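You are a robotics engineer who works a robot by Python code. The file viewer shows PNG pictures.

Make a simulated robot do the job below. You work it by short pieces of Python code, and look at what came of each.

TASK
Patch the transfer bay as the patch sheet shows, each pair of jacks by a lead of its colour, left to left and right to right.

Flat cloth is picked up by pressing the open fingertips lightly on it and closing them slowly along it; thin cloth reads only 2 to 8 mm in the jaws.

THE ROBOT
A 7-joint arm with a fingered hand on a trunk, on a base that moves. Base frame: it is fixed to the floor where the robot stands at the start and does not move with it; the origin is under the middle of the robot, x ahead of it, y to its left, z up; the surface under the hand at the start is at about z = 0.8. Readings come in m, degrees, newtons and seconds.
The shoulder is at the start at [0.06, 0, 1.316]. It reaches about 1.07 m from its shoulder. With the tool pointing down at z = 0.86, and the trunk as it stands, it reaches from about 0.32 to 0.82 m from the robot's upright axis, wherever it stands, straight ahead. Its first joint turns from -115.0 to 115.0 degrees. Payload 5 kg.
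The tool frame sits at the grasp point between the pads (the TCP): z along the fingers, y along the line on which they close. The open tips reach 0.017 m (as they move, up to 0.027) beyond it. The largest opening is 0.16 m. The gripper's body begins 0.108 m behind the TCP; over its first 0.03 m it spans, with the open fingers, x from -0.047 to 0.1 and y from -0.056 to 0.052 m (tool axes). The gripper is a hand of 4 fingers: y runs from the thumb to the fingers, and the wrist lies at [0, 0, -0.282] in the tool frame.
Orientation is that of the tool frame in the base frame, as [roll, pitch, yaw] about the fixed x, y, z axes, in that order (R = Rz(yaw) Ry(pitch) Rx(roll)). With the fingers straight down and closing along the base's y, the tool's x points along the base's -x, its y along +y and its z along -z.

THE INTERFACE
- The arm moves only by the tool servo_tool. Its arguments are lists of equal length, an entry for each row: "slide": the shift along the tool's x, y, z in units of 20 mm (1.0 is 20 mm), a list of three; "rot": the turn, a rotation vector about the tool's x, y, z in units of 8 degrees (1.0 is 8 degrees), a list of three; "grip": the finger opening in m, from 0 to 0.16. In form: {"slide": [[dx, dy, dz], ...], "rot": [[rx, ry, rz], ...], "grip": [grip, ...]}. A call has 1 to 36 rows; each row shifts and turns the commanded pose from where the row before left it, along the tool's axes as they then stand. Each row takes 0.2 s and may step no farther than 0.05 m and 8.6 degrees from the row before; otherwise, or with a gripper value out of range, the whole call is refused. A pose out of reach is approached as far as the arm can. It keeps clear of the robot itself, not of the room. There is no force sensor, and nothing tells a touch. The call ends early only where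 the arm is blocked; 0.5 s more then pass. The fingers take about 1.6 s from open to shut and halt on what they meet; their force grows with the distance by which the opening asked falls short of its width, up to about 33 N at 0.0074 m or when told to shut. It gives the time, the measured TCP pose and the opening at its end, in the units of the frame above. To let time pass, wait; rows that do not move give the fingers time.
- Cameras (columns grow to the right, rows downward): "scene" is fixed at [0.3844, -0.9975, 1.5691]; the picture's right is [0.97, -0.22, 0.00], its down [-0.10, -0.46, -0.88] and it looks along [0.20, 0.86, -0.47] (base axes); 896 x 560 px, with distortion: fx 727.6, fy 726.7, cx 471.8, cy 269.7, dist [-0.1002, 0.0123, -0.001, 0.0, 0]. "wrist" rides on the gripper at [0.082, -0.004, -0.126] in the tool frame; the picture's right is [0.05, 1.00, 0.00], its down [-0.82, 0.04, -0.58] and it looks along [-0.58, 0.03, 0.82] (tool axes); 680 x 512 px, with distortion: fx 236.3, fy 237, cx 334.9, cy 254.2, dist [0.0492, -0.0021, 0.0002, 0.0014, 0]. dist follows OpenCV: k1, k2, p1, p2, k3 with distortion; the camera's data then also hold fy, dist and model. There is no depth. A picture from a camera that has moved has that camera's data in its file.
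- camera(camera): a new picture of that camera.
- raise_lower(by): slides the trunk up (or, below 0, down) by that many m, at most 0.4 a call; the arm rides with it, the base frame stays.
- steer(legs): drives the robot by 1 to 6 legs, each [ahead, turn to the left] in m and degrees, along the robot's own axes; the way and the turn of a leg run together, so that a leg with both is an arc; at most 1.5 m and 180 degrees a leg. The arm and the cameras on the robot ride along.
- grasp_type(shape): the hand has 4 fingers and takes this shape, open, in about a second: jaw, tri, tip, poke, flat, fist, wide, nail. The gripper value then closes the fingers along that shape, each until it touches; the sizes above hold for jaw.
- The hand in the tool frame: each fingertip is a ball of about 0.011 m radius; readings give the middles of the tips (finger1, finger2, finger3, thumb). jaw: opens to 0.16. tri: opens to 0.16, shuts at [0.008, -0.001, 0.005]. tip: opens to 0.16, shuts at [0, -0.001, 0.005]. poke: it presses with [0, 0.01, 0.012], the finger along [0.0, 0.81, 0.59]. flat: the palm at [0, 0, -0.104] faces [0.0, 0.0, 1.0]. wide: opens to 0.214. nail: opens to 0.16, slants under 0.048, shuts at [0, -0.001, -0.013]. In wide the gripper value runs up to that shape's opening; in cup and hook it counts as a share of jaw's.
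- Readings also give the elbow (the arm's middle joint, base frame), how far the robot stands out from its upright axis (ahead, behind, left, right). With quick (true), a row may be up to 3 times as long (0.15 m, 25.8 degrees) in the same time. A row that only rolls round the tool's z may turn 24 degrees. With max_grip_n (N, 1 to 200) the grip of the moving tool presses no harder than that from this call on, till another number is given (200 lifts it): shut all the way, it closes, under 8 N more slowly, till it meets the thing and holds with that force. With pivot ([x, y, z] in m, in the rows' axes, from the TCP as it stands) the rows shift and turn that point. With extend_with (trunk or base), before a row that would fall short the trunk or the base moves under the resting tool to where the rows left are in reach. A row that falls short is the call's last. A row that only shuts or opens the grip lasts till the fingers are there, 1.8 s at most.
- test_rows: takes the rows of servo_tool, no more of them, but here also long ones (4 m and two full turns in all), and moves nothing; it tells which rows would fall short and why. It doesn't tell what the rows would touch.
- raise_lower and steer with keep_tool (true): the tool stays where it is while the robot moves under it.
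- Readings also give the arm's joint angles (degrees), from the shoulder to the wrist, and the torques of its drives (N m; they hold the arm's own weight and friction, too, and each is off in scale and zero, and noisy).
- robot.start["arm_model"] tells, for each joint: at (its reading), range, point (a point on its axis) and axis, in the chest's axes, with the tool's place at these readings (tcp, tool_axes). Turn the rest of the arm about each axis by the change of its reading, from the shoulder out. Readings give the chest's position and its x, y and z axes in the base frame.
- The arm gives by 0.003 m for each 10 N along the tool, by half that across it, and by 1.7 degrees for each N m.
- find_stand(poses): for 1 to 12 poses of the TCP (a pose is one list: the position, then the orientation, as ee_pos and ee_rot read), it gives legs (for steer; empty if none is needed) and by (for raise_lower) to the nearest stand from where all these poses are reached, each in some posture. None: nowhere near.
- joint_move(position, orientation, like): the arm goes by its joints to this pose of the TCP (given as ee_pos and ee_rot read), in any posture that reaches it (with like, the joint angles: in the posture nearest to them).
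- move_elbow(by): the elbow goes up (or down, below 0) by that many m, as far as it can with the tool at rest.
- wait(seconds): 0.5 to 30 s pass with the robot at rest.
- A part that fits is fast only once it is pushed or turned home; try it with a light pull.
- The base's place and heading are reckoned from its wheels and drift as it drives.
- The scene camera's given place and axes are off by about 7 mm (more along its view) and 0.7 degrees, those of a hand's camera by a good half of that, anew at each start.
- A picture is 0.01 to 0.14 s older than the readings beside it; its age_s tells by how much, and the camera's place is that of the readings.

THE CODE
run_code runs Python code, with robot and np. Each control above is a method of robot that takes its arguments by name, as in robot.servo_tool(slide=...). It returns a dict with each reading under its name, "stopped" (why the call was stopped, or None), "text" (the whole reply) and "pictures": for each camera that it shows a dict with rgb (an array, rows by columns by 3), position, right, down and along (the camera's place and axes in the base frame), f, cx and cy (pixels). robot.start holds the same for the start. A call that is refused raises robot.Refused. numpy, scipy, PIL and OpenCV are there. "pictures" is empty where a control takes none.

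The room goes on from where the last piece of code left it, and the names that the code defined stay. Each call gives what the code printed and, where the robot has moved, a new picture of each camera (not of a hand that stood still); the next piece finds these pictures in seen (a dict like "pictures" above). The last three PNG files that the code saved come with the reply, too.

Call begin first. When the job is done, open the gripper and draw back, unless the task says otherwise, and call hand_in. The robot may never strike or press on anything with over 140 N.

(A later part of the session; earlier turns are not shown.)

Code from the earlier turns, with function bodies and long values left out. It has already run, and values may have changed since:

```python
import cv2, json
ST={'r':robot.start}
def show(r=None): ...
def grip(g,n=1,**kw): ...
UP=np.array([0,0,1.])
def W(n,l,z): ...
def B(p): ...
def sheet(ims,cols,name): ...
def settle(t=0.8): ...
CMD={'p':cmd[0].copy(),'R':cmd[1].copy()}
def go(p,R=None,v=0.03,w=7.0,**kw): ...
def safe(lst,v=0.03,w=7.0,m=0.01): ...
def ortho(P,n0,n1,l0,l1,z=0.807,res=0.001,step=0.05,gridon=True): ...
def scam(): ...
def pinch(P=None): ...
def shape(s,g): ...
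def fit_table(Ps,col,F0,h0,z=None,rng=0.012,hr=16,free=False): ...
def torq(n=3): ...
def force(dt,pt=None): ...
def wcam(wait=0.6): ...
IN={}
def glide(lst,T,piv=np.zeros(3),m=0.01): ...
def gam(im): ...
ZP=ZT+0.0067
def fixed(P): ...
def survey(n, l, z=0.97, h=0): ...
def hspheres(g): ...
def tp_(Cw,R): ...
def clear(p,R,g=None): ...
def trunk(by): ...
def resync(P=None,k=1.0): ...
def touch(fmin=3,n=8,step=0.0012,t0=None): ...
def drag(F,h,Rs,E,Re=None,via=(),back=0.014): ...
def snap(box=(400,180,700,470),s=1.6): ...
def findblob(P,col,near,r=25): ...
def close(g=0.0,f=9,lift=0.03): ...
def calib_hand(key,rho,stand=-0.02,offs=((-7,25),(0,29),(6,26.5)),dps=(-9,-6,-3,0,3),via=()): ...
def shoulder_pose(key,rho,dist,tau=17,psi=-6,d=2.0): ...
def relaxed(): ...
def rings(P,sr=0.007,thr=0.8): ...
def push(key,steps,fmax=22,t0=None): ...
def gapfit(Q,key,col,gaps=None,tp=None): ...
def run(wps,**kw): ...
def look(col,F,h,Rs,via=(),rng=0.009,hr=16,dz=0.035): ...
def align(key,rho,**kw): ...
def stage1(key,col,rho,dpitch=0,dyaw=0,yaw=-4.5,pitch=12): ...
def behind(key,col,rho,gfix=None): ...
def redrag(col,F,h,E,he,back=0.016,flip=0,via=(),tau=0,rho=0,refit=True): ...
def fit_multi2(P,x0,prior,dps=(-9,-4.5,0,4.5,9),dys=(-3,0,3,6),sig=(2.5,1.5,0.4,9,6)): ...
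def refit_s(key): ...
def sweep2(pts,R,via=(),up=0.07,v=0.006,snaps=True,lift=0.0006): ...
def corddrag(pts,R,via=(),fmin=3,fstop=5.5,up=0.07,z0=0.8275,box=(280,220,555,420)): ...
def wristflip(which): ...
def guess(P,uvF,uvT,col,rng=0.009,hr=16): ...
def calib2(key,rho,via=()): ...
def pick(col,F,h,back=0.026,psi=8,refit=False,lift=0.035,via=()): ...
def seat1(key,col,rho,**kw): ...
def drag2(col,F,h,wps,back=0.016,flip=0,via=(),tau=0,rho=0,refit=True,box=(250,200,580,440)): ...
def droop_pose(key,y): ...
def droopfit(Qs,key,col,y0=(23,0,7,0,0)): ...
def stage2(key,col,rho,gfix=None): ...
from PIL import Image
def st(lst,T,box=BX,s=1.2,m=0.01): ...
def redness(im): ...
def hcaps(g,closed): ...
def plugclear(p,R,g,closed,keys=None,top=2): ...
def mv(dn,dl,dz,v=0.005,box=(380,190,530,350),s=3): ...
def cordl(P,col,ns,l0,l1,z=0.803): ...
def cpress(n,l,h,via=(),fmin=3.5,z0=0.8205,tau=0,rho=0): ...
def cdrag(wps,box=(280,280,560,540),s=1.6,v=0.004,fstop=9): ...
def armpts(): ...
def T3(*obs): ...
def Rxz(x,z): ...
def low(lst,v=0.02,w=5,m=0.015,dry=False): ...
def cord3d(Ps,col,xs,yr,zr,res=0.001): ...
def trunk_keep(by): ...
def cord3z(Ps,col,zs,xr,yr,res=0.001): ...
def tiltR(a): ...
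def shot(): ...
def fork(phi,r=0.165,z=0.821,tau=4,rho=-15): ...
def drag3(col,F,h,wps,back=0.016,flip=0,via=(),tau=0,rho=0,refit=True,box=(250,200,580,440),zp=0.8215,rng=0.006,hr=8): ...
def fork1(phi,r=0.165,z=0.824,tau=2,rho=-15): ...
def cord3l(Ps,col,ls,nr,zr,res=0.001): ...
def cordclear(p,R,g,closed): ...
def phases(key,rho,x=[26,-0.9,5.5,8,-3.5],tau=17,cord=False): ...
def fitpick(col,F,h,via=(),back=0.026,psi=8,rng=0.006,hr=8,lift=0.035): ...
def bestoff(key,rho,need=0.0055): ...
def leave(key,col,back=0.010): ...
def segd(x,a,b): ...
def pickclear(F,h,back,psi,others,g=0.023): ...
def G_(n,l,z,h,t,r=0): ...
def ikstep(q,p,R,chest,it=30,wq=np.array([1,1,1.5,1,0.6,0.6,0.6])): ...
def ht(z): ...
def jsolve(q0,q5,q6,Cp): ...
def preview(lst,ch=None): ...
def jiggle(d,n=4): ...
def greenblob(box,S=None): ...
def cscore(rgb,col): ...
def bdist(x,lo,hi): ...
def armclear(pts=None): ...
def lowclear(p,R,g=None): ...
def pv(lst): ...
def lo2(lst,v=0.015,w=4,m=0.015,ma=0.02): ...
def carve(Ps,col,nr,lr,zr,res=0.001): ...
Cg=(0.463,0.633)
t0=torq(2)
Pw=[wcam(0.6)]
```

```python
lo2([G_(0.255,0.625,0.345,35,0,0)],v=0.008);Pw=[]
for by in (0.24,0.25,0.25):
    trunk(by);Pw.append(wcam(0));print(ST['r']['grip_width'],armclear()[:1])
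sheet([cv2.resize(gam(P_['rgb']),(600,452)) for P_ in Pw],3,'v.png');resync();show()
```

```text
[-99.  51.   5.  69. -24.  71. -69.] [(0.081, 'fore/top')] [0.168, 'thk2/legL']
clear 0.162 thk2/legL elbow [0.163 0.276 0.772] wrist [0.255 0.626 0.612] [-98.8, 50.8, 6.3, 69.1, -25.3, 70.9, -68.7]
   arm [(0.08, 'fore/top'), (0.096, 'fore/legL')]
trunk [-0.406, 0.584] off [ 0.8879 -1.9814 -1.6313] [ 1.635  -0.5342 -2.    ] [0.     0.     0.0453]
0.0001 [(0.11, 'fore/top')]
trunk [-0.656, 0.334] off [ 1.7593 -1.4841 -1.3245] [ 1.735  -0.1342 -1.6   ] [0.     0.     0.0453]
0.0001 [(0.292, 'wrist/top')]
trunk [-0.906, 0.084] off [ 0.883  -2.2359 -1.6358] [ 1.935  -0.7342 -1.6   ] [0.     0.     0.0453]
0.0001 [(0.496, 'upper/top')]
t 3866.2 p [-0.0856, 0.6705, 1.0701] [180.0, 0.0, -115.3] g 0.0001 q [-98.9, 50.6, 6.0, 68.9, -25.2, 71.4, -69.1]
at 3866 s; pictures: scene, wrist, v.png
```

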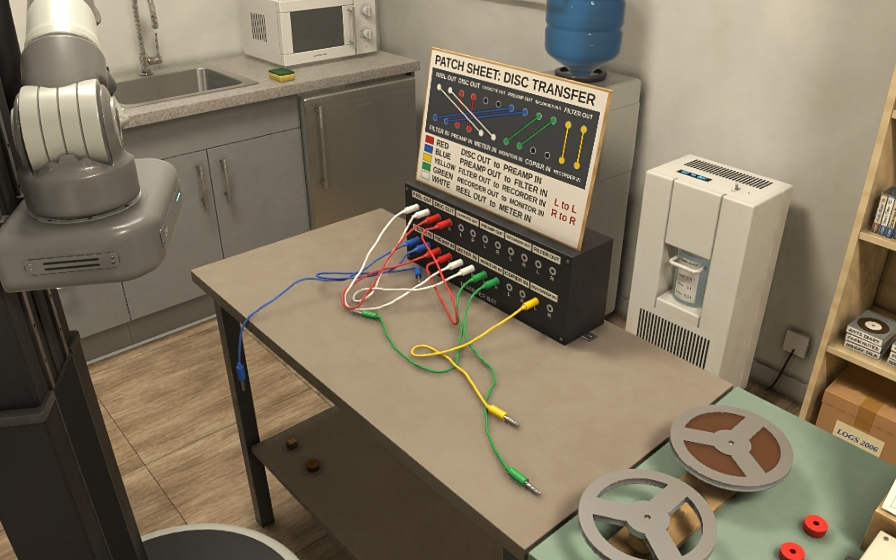

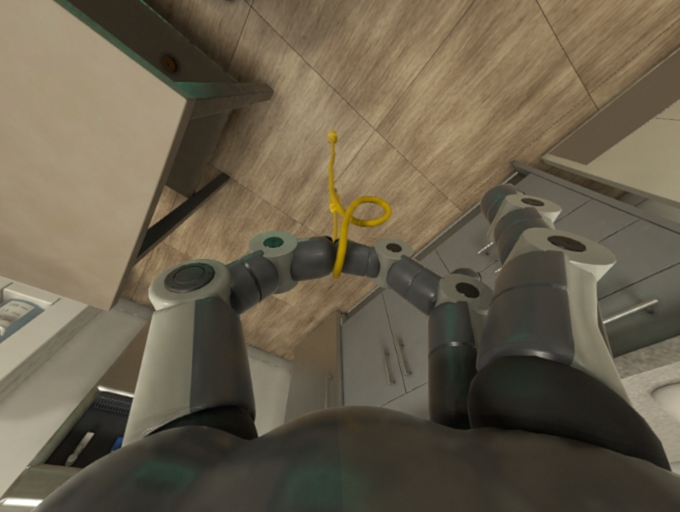

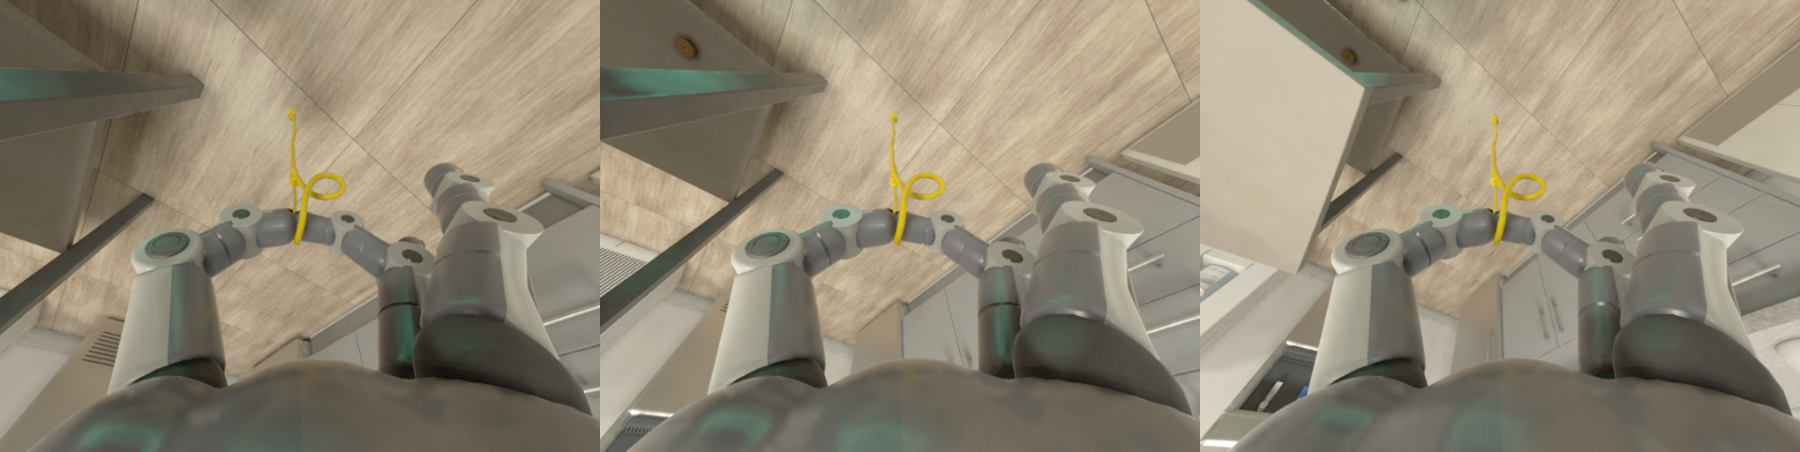

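```python
car=[G_(0.27,0.58,1.25,30,3),G_(0.45,0.30,1.26,15,3),G_(0.46,-0.10,1.26,-5,3),G_(0.545,-0.50,1.21,-22,5)]
preview(car+[G_(0.655,-0.47,1.0,-25,5),G_(0.61,-0.36,0.83,-25,3)])
BX=(200,60,660,500);sc=1.2;ims=[]
glide(car[:1],4);glide(car[1:2],5);ims.append(snap(BX,sc));glide(car[2:3],5);ims.append(snap(BX,sc));glide(car[3:],5);settle(1.0);ims.append(snap(BX,sc));sheet(ims,3,'v.png')
```

```text
[-97.  34.   5.  73. -30.  85. -71.] elbow [0.14 0.2  1.59] wrist [0.26 0.57 1.52]
   [-72.  14.  -2. 101. -21.  73. -85.] elbow [0.15 0.06 1.66] wrist [0.44 0.3  1.53]
   [ -37.   -1.  -17.  119.  -19.   69. -114.] elbow [ 0.09 -0.04  1.68] wrist [ 0.45 -0.1   1.53]
   [  -1.   41.  -26.   70.   -2.   81. -147.] elbow [ 0.29 -0.18  1.56] wrist [ 0.52 -0.49  1.48]
   [  -4.   66.  -23.   57.    8.   67. -132.] elbow [ 0.38 -0.2   1.42] wrist [ 0.63 -0.46  1.27]
   [ -12.   71.  -20.   76.   23.   42. -128.] elbow [ 0.41 -0.16  1.38] wrist [ 0.6  -0.35  1.1 ]
every row is in reach
at 3889 s; pictures: scene, wrist, v.png
```

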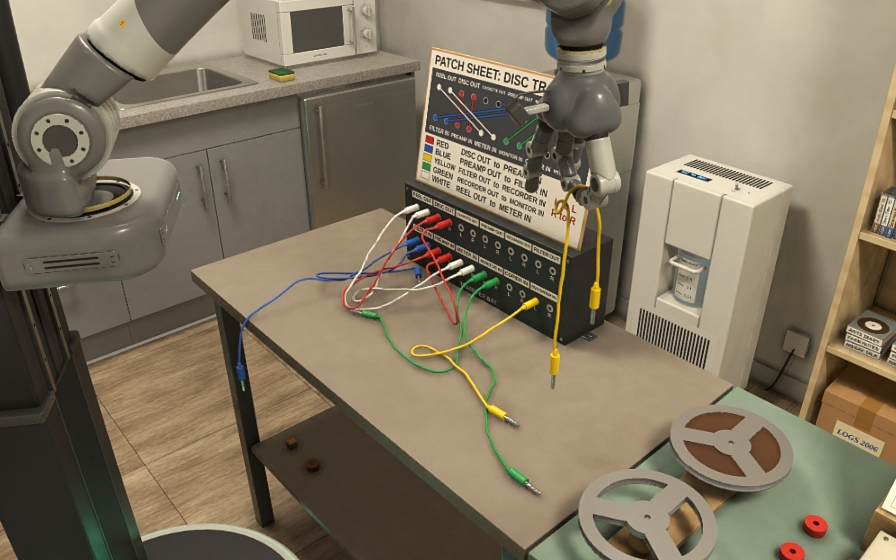

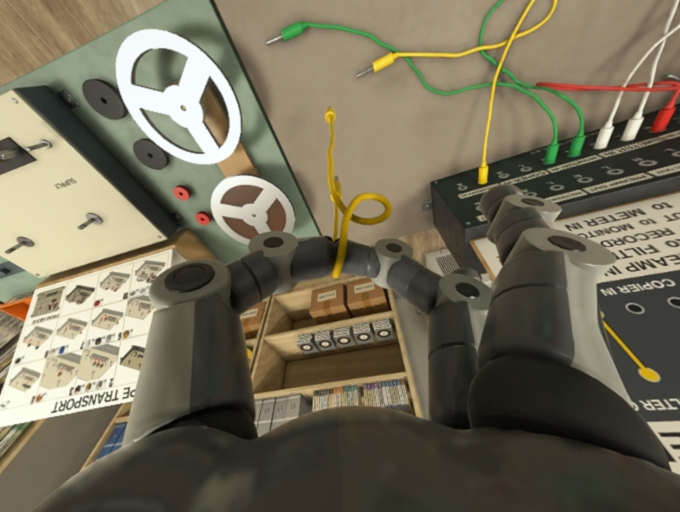

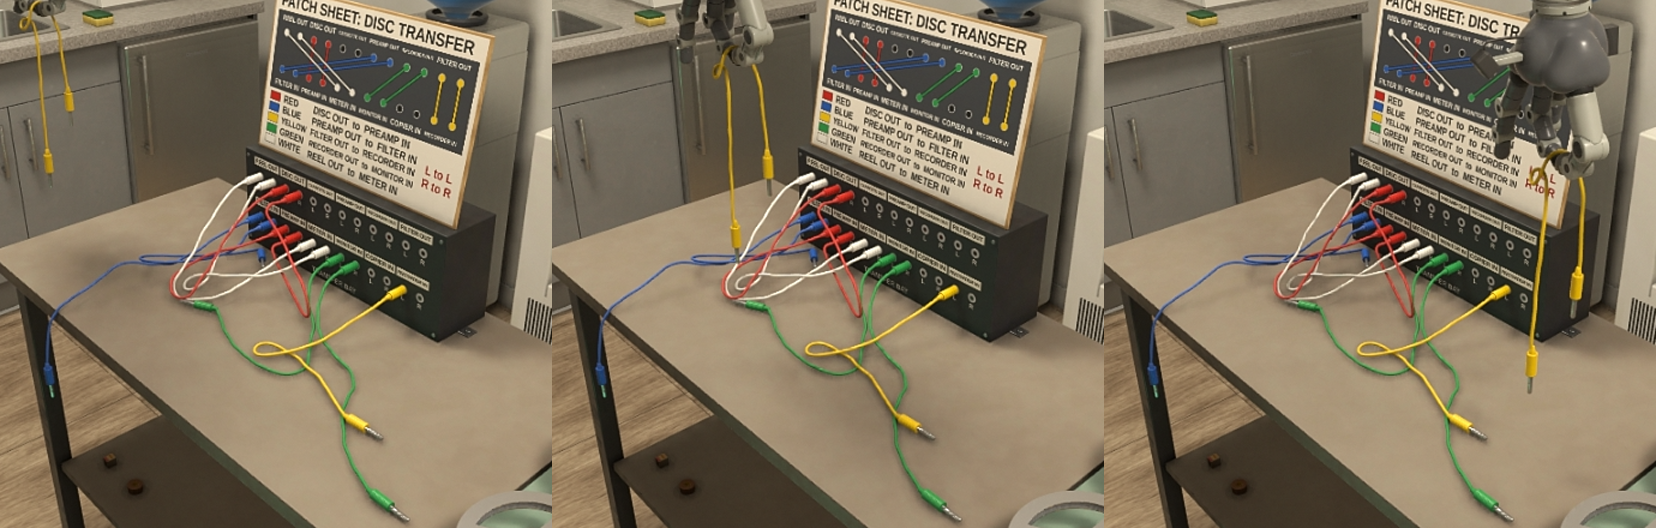

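```python
P=wcam(0.5);S=scam()
t1=B(T3((P,(329,107)),(S,(554,388))));t2=B(T3((P,(337,178)),(S,(594,323))));pc=B(pinch(P));print(pc,(t1-pc).round(3),(t2-pc).round(3))
z1=0.80+pc[2]-t1[2];z2=0.80+pc[2]-t2[2];print(z1,z2)
BX=(460,170,680,500);sc=1.7;ims=[]
glide([G_(0.565,-0.525,z1+0.01,-22,5)],3);settle(0.8);ims.append(snap(BX,sc))
glide([G_(0.585,-0.515,z1-0.02,-22,5),G_(0.62,-0.50,z1-0.06,-22,5),G_(0.65,-0.475,z2+0.005,-24,5)],4.5);settle(0.5);ims.append(snap(BX,sc));sheet(ims,2,'v.png')
```

```text
[ 0.698 -0.178  0.905] [ 0.519 -0.5    0.905] [array([-0.3,  0.7]), array([-0.6,  0.1])]
[ 0.763 -0.153  0.996] [ 0.587 -0.51   0.996] [array([-0.1,  0.3]), array([-0.3,  0.1])]
[ 0.5457 -0.4995  1.2113] [-0.027 -0.    -0.307] [ 0.042 -0.011 -0.215]
1.1067061648854102 1.014823673063075
at 3903 s; pictures: scene, wrist, v.png
```

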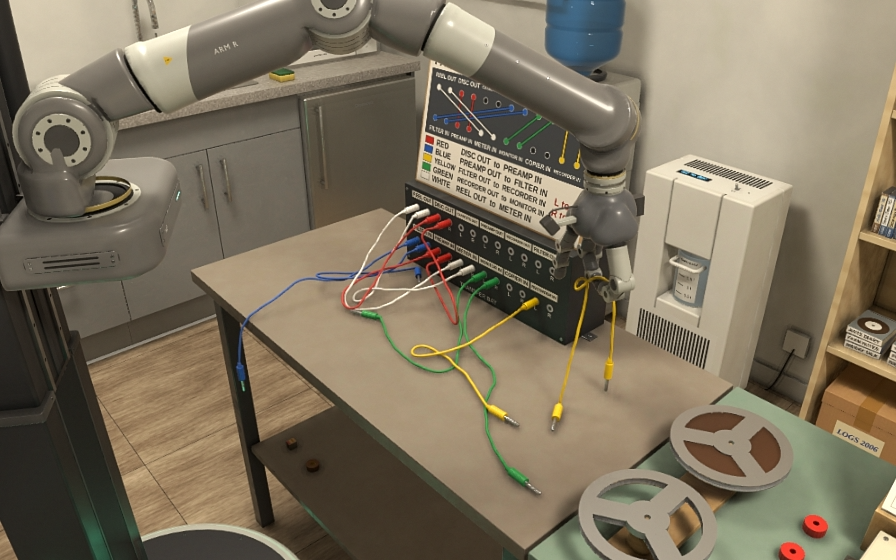

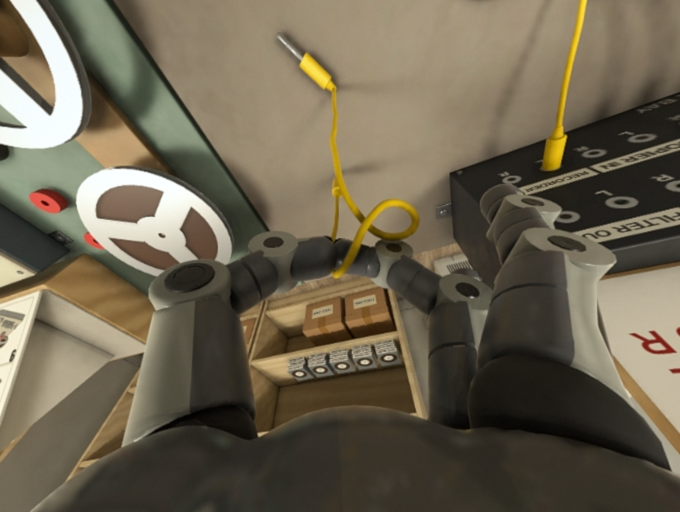

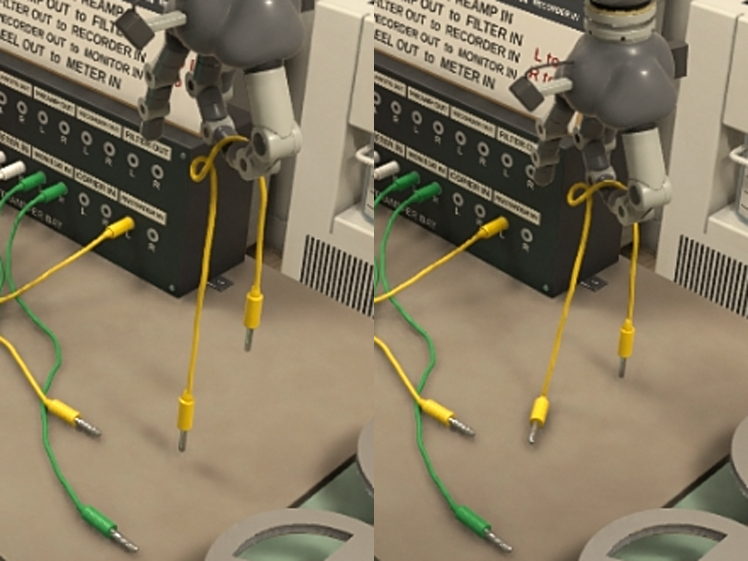

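```python
BX=(460,270,660,480);sc=2.4;ims=[]
glide([G_(0.635,-0.445,0.97,-26,5,4)],2.6);ims.append(snap(BX,sc))
glide([G_(0.61,-0.41,0.905,-28,4,8)],2.6);ims.append(snap(BX,sc))
glide([G_(0.585,-0.385,0.845,-30,3,12)],2.6,m=0.004);ims.append(snap(BX,sc));sheet(ims,3,'v.png')
```

```text
at 3915 s; pictures: scene, wrist, v.png
```

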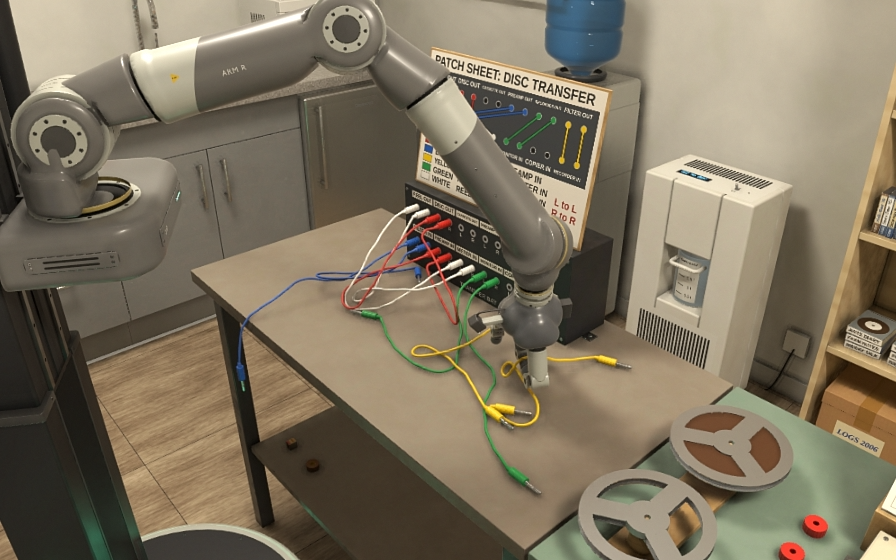

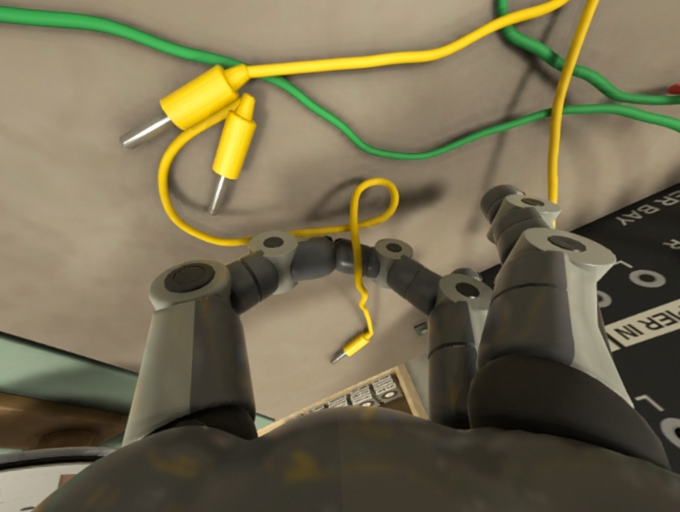

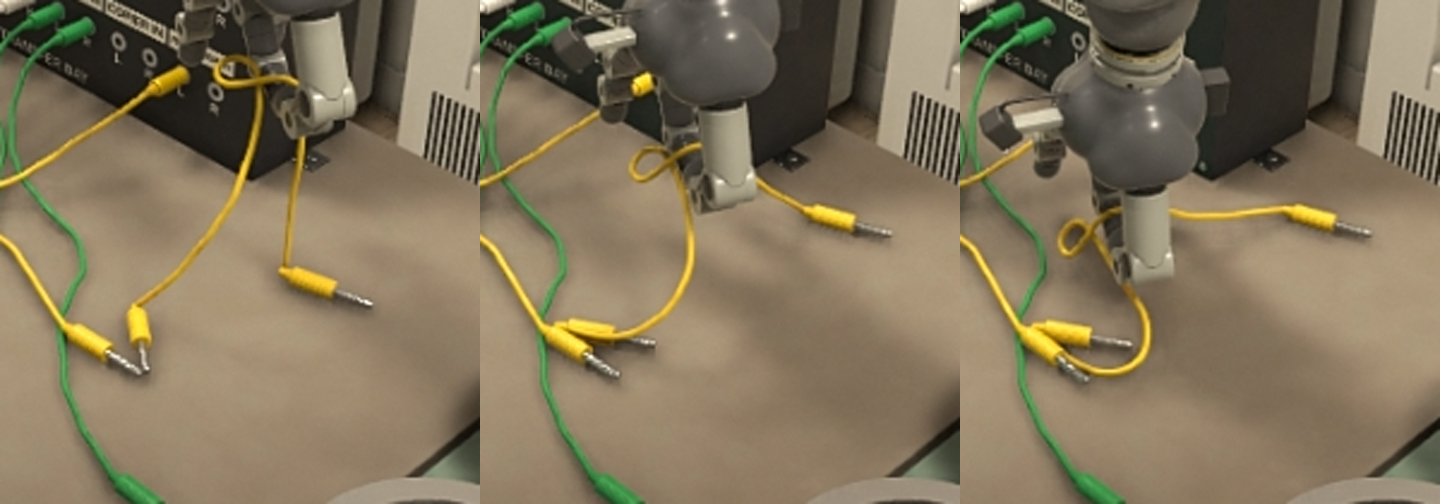

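```python
grip(0.03,max_grip_n=200);settle(0.5);Pw=[wcam(0.5)];grip(0.065);Pw.append(wcam(0.6))
sheet([gam(P_['rgb']) for P_ in Pw],2,'v.png')
```

```text
at 3920 s; pictures: scene, wrist, v.png
```

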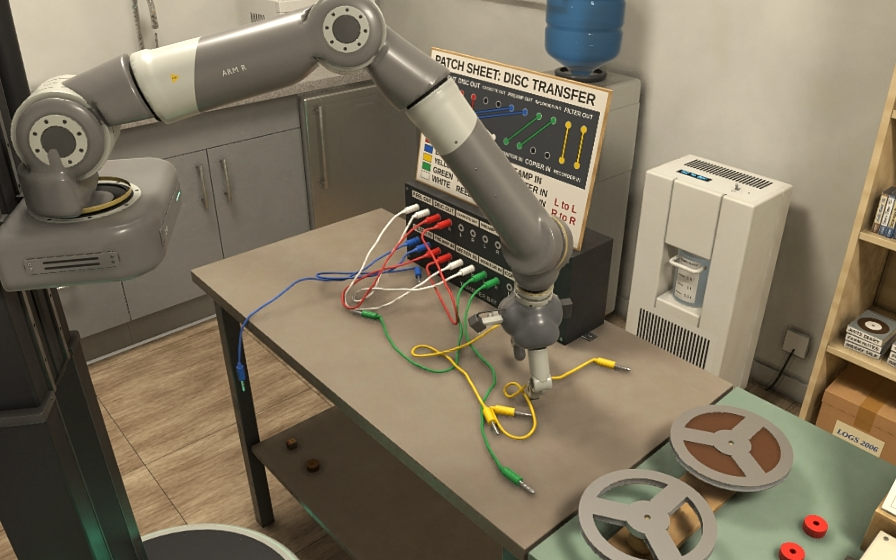

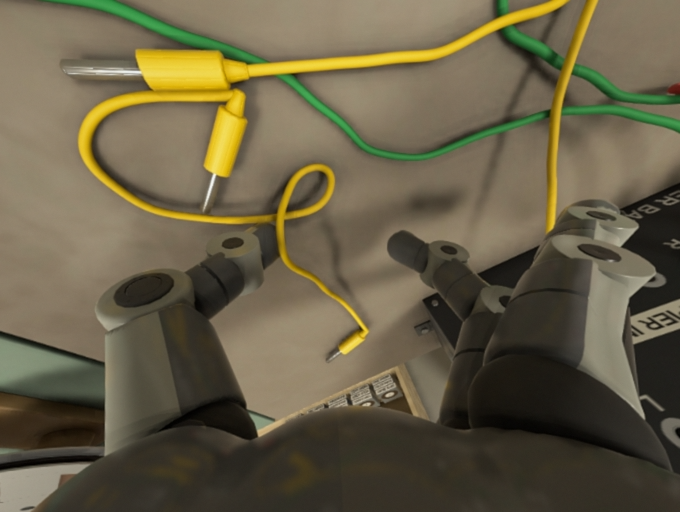

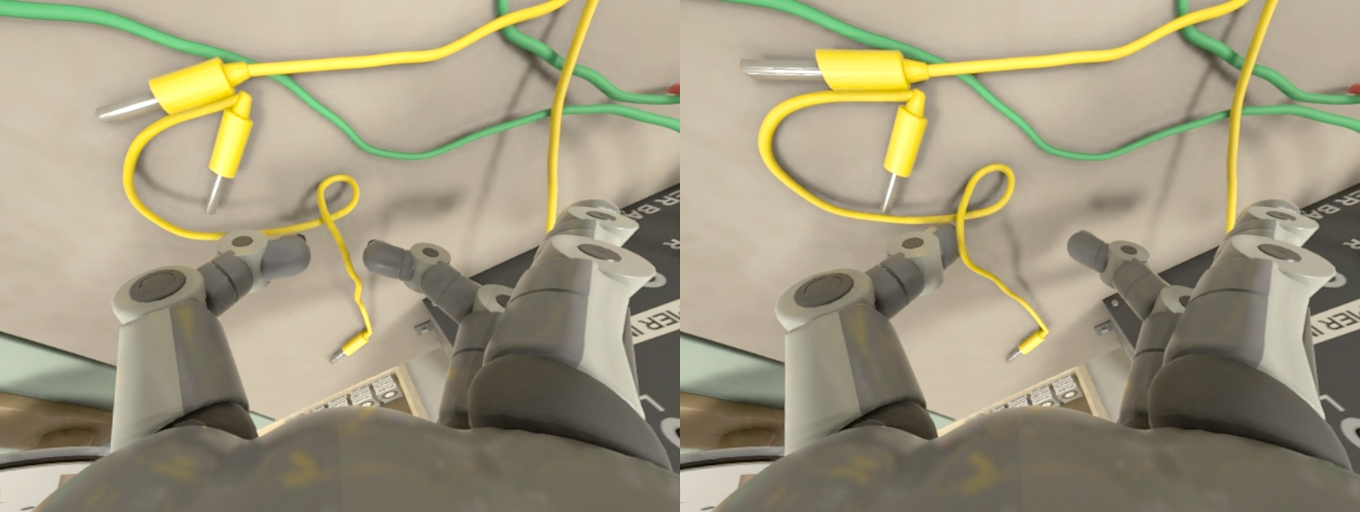

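```python
grip(0.085);go(CMD['p']+UP*0.035+W(-0.004,-0.008,0),v=0.006);Pw=[wcam(0.5)]
safe([G_(0.585,-0.42,0.94,-30,0,0)],v=0.012);P=wcam(0.6);resync(P)
sheet([gam(Pw[0]['rgb'])],1,'v.png');Image.fromarray(ortho(P,0.38,0.82,-0.62,-0.15,res=0.0005)).save('o.png')
```

```text
at 3926 s; pictures: scene, wrist, v.png, o.png
```

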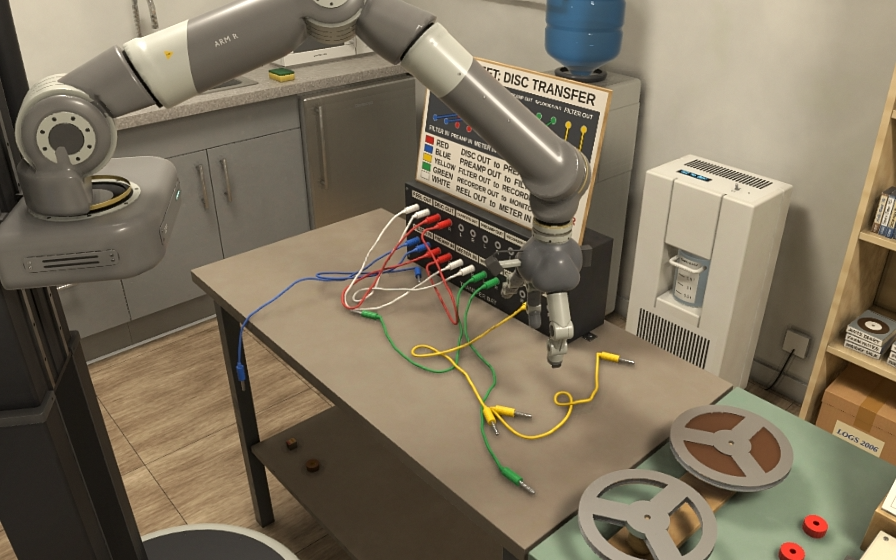

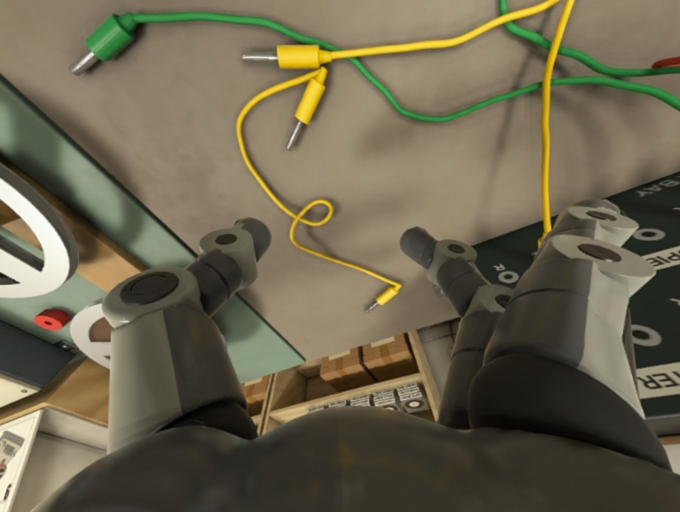

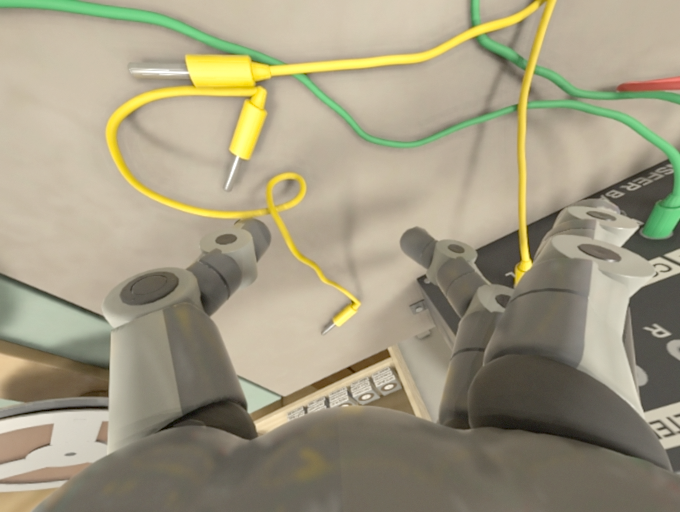

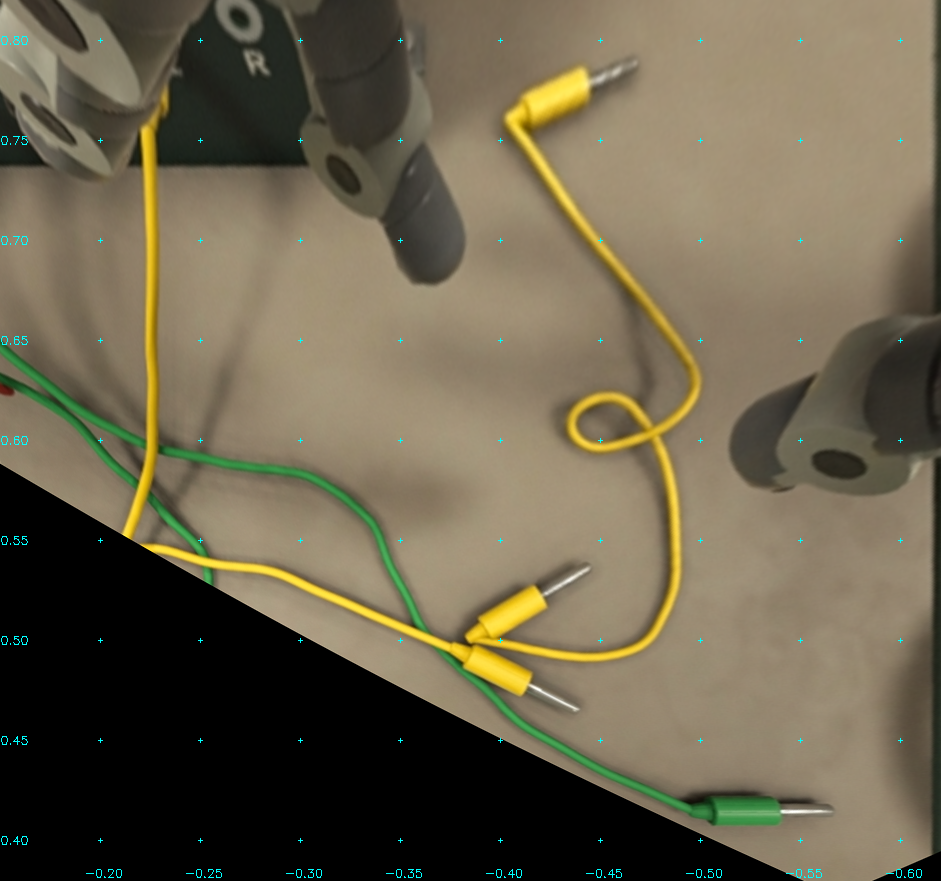

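```python
F1,h1,c,a=fit_table([P],'yellow',W(0.522,-0.420,ZP),-57,rng=0.003,hr=8);print(B(F1),h1,c)
Fy,hy,c,a=fit_table([P],'yellow',W(0.478,-0.414,ZP),-118,rng=0.003,hr=8);print(B(Fy),hy,c)
safe([G_(0.53,-0.42,0.96,-50,0)]);shape('tip',0.004)
F1,h1=drag3('yellow',F1,h1,[(0.526,-0.410,-42),(0.545,-0.406,-25),(0.562,-0.402,-12)],back=0.013,box=(440,320,660,480),rng=0.003,refit=False,zp=0.8235)
```

```text
[ 0.5221 -0.4191  0.8072] -57.7583290201671 -2.049703748240306
[ 0.4785 -0.4123  0.8072] -116.33707345147162 -2.791960736935261
look [ 0.5186 -0.4124  0.8072] -48.4 -1.27
press [-0.2 -0.4  0.5] 0.8237 0.0046
press [ 0.1 -0.2  0.3] 0.8226 0.0037
press [-0.1  0.1  2.1] 0.8221 0.0048
press [-0.2  0.1  3.9] 0.8227 0.0038
after [ 0.567  -0.4019  0.8072] -14.2 -1.35
at 3958 s; pictures: scene, wrist, o.png, v.png
```

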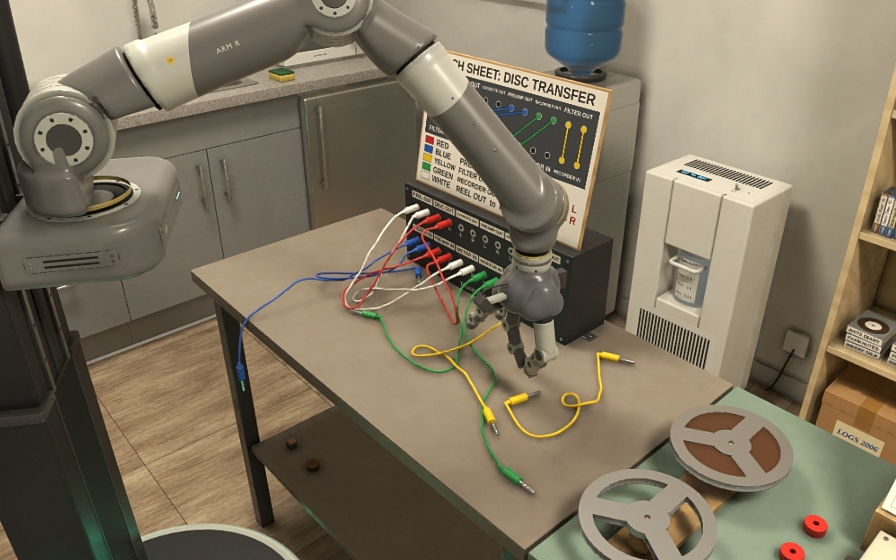

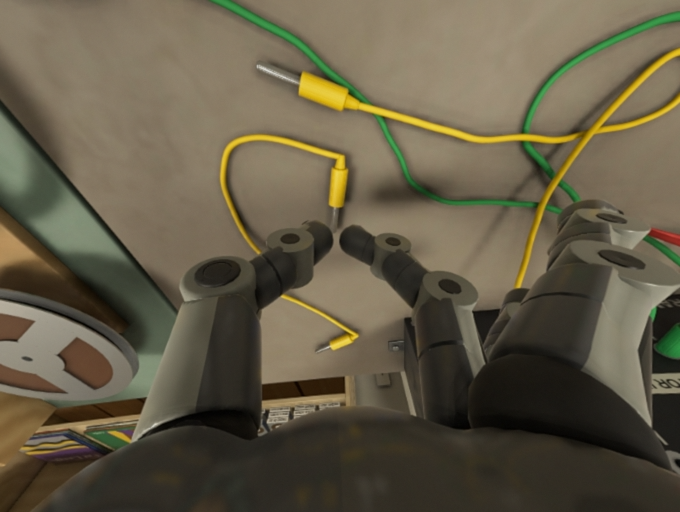

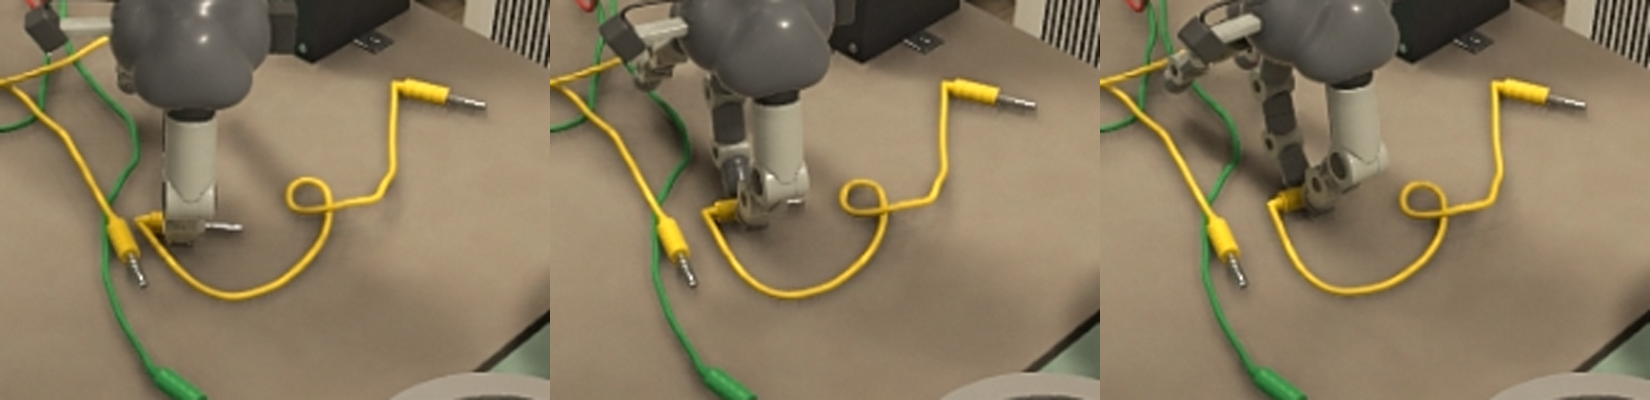

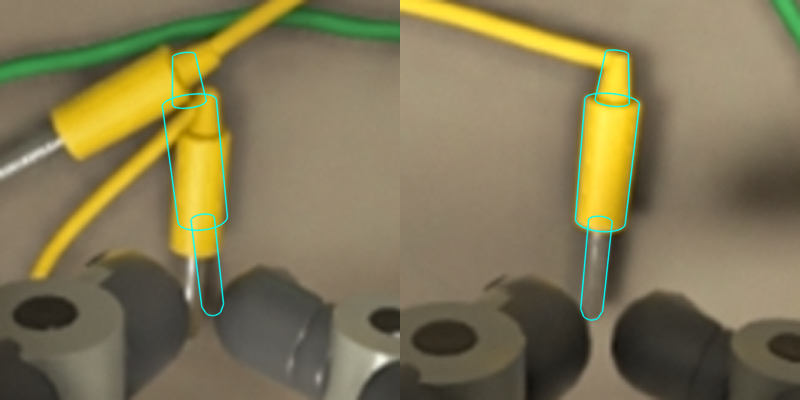

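```python
go(CMD['p']+UP*0.08);wristflip('neg');shape('nail',0.023)
print(pickclear(F1,h1,0.026,8,{'y':(Fy,hy)})[0])
v=fitpick('yellow',F1,h1,via=[G_(0.52,-0.38,0.98,-5,8,2)],back=0.026,psi=8,rng=0.003); sheet(v,3,'v.png');key=('B',12);col='yellow';rho=32;SKIP={key}
```

```text
t 3969.1 p [0.4972, 0.0759, 1.0803] [-180.0, 0.0, -150.1] g 0.0035 q [-41.3, 24.1, -35.8, 121.8, -146.1, -46.8, 63.5]
[(32.7, 'fi/y'), (38.4, 'th/y'), (42.3, 'fi2/y')]
fit [ 0.5683 -0.4031  0.8072] -14.0 -0.99
fit [ 0.5683 -0.4031  0.8072] -14.0 0 shift [0. 0. 0.] off [-1.9401 -0.4793 -0.961 ] [-1.2, 64.8, -15.2, 89.6, -122.8, -31.0, 25.6]
  z 0.8145 cmd 0.8145 f [0.2 0.1 0.1]
  z 0.8127 cmd 0.8133 f [ 0.2  0.  -0.6]
  z 0.8124 cmd 0.8121 f [ 0.2 -0.3  2.1]
  z 0.8122 cmd 0.8109 f [ 0.2 -0.8  2.2]
  z 0.8119 cmd 0.8097 f [-0.3  0.1  4.8]
pinch-aim [-0.4  0.3 -1.6]
  cands [(57.9, 25.7, 10.6), (57.8, 25.7, 10.6), (57.7, 25.7, 10.6)]
width 0.008 0.0069 x [25.74 -0.78  6.08 10.64 -5.13] {0: (5.0, -0.23), 1: (3.5, 0.51), 2: (20.0, 0.17), 3: (11.0, -0.12), 4: (3.0, -0.29), 5: (9.0, 0.06)}
at 3996 s; pictures: scene, wrist, v.png
```

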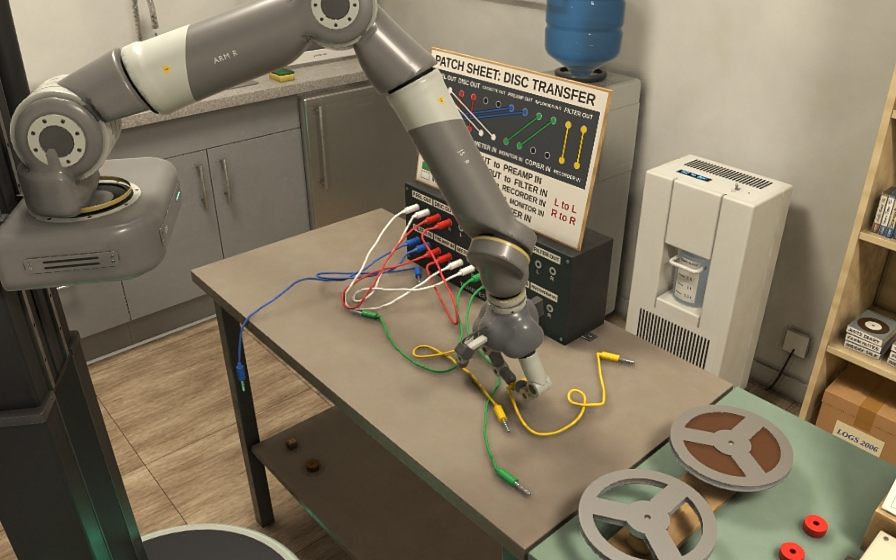

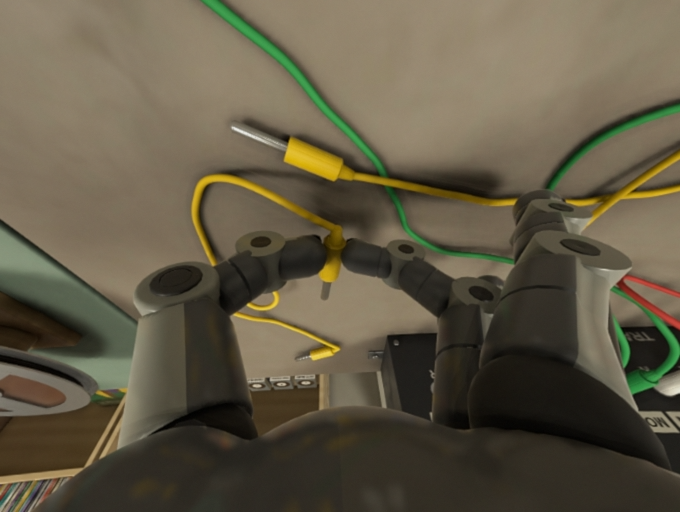

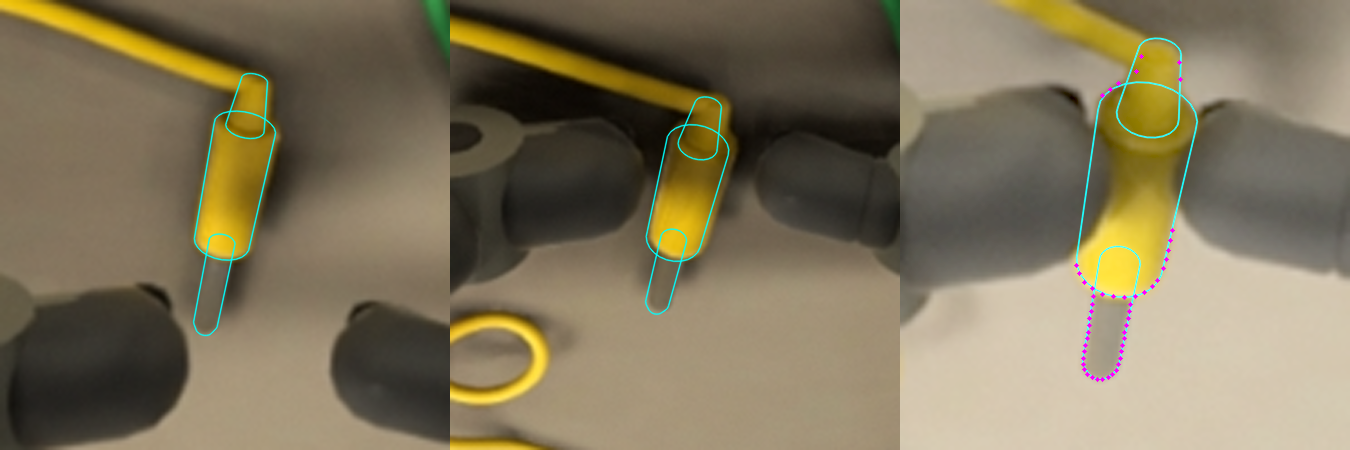

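```python
BX=(440,260,680,480);sc=2.2
car=[G_(0.54,-0.36,0.895,0,9,12),G_(0.60,-0.32,0.915,4,8,26),G_(0.648,-0.306,0.905,5,8,31)];preview(car)
ims=[];st(car[:1],2.0,BX,sc,m=0.004);st(car[1:],3,BX,sc,m=0.004)
v=calib2(key,rho);ims.append(snap(BX,sc));sheet(ims,3,'o.png'); sheet(v,4,'v.png'); print(IN['x'].round(2), IN['agree'])
```

```text
[   1.   59.  -14.   91. -123.  -47.   28.] elbow [ 0.35 -0.22  1.46] wrist [ 0.5  -0.41  1.15]
   [   1.   66.  -12.   73. -118.  -72.   44.] elbow [ 0.37 -0.23  1.42] wrist [ 0.57 -0.44  1.15]
   [   1.   75.  -11.   57. -114.  -83.   54.] elbow [ 0.38 -0.23  1.36] wrist [ 0.62 -0.44  1.13]
every row is in reach
w 0.0069 [ 0.54  -0.36   0.895]
w 0.0069 [ 0.648 -0.306  0.905]
  cands [(54.1, 25.0, 10.1, -4.9), (54.1, 25.0, 10.1, -4.9), (54.1, 25.0, 10.1, -4.9), (54.0, 25.0, 10.1, -4.9), (53.8, 25.0, 10.2, -4.9), (53.8, 25.0, 10.1, -4.9)]
x [24.95 -0.98  5.93 10.06 -4.86] {0: (5.0, -0.46), 1: (3.5, -0.16), 2: (20.0, 0.06), 3: (11.0, -0.18), 4: (3.0, -0.38), 5: (9.0, 0.11)}
  cands [(51.5, 24.8, 10.7, -5.3), (51.5, 24.8, 10.7, -5.3), (51.4, 24.8, 10.7, -5.3), (51.4, 24.8, 10.7, -5.3), (51.3, 24.8, 10.7, -5.3), (51.3, 24.8, 10.7, -5.3)]
x [24.81 -0.91  5.81 10.71 -5.26] {0: (5.0, -0.45), 1: (4.0, -0.61), 2: (20.0, -0.14), 3: (11.0, -0.29), 4: (3.0, -0.29), 5: (8.9, 0.13)}
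tip diff 0.6 w 0.0069
[24.88 -0.95  5.87 10.39 -5.06] True
at 4010 s; pictures: scene, wrist, o.png, v.png
```

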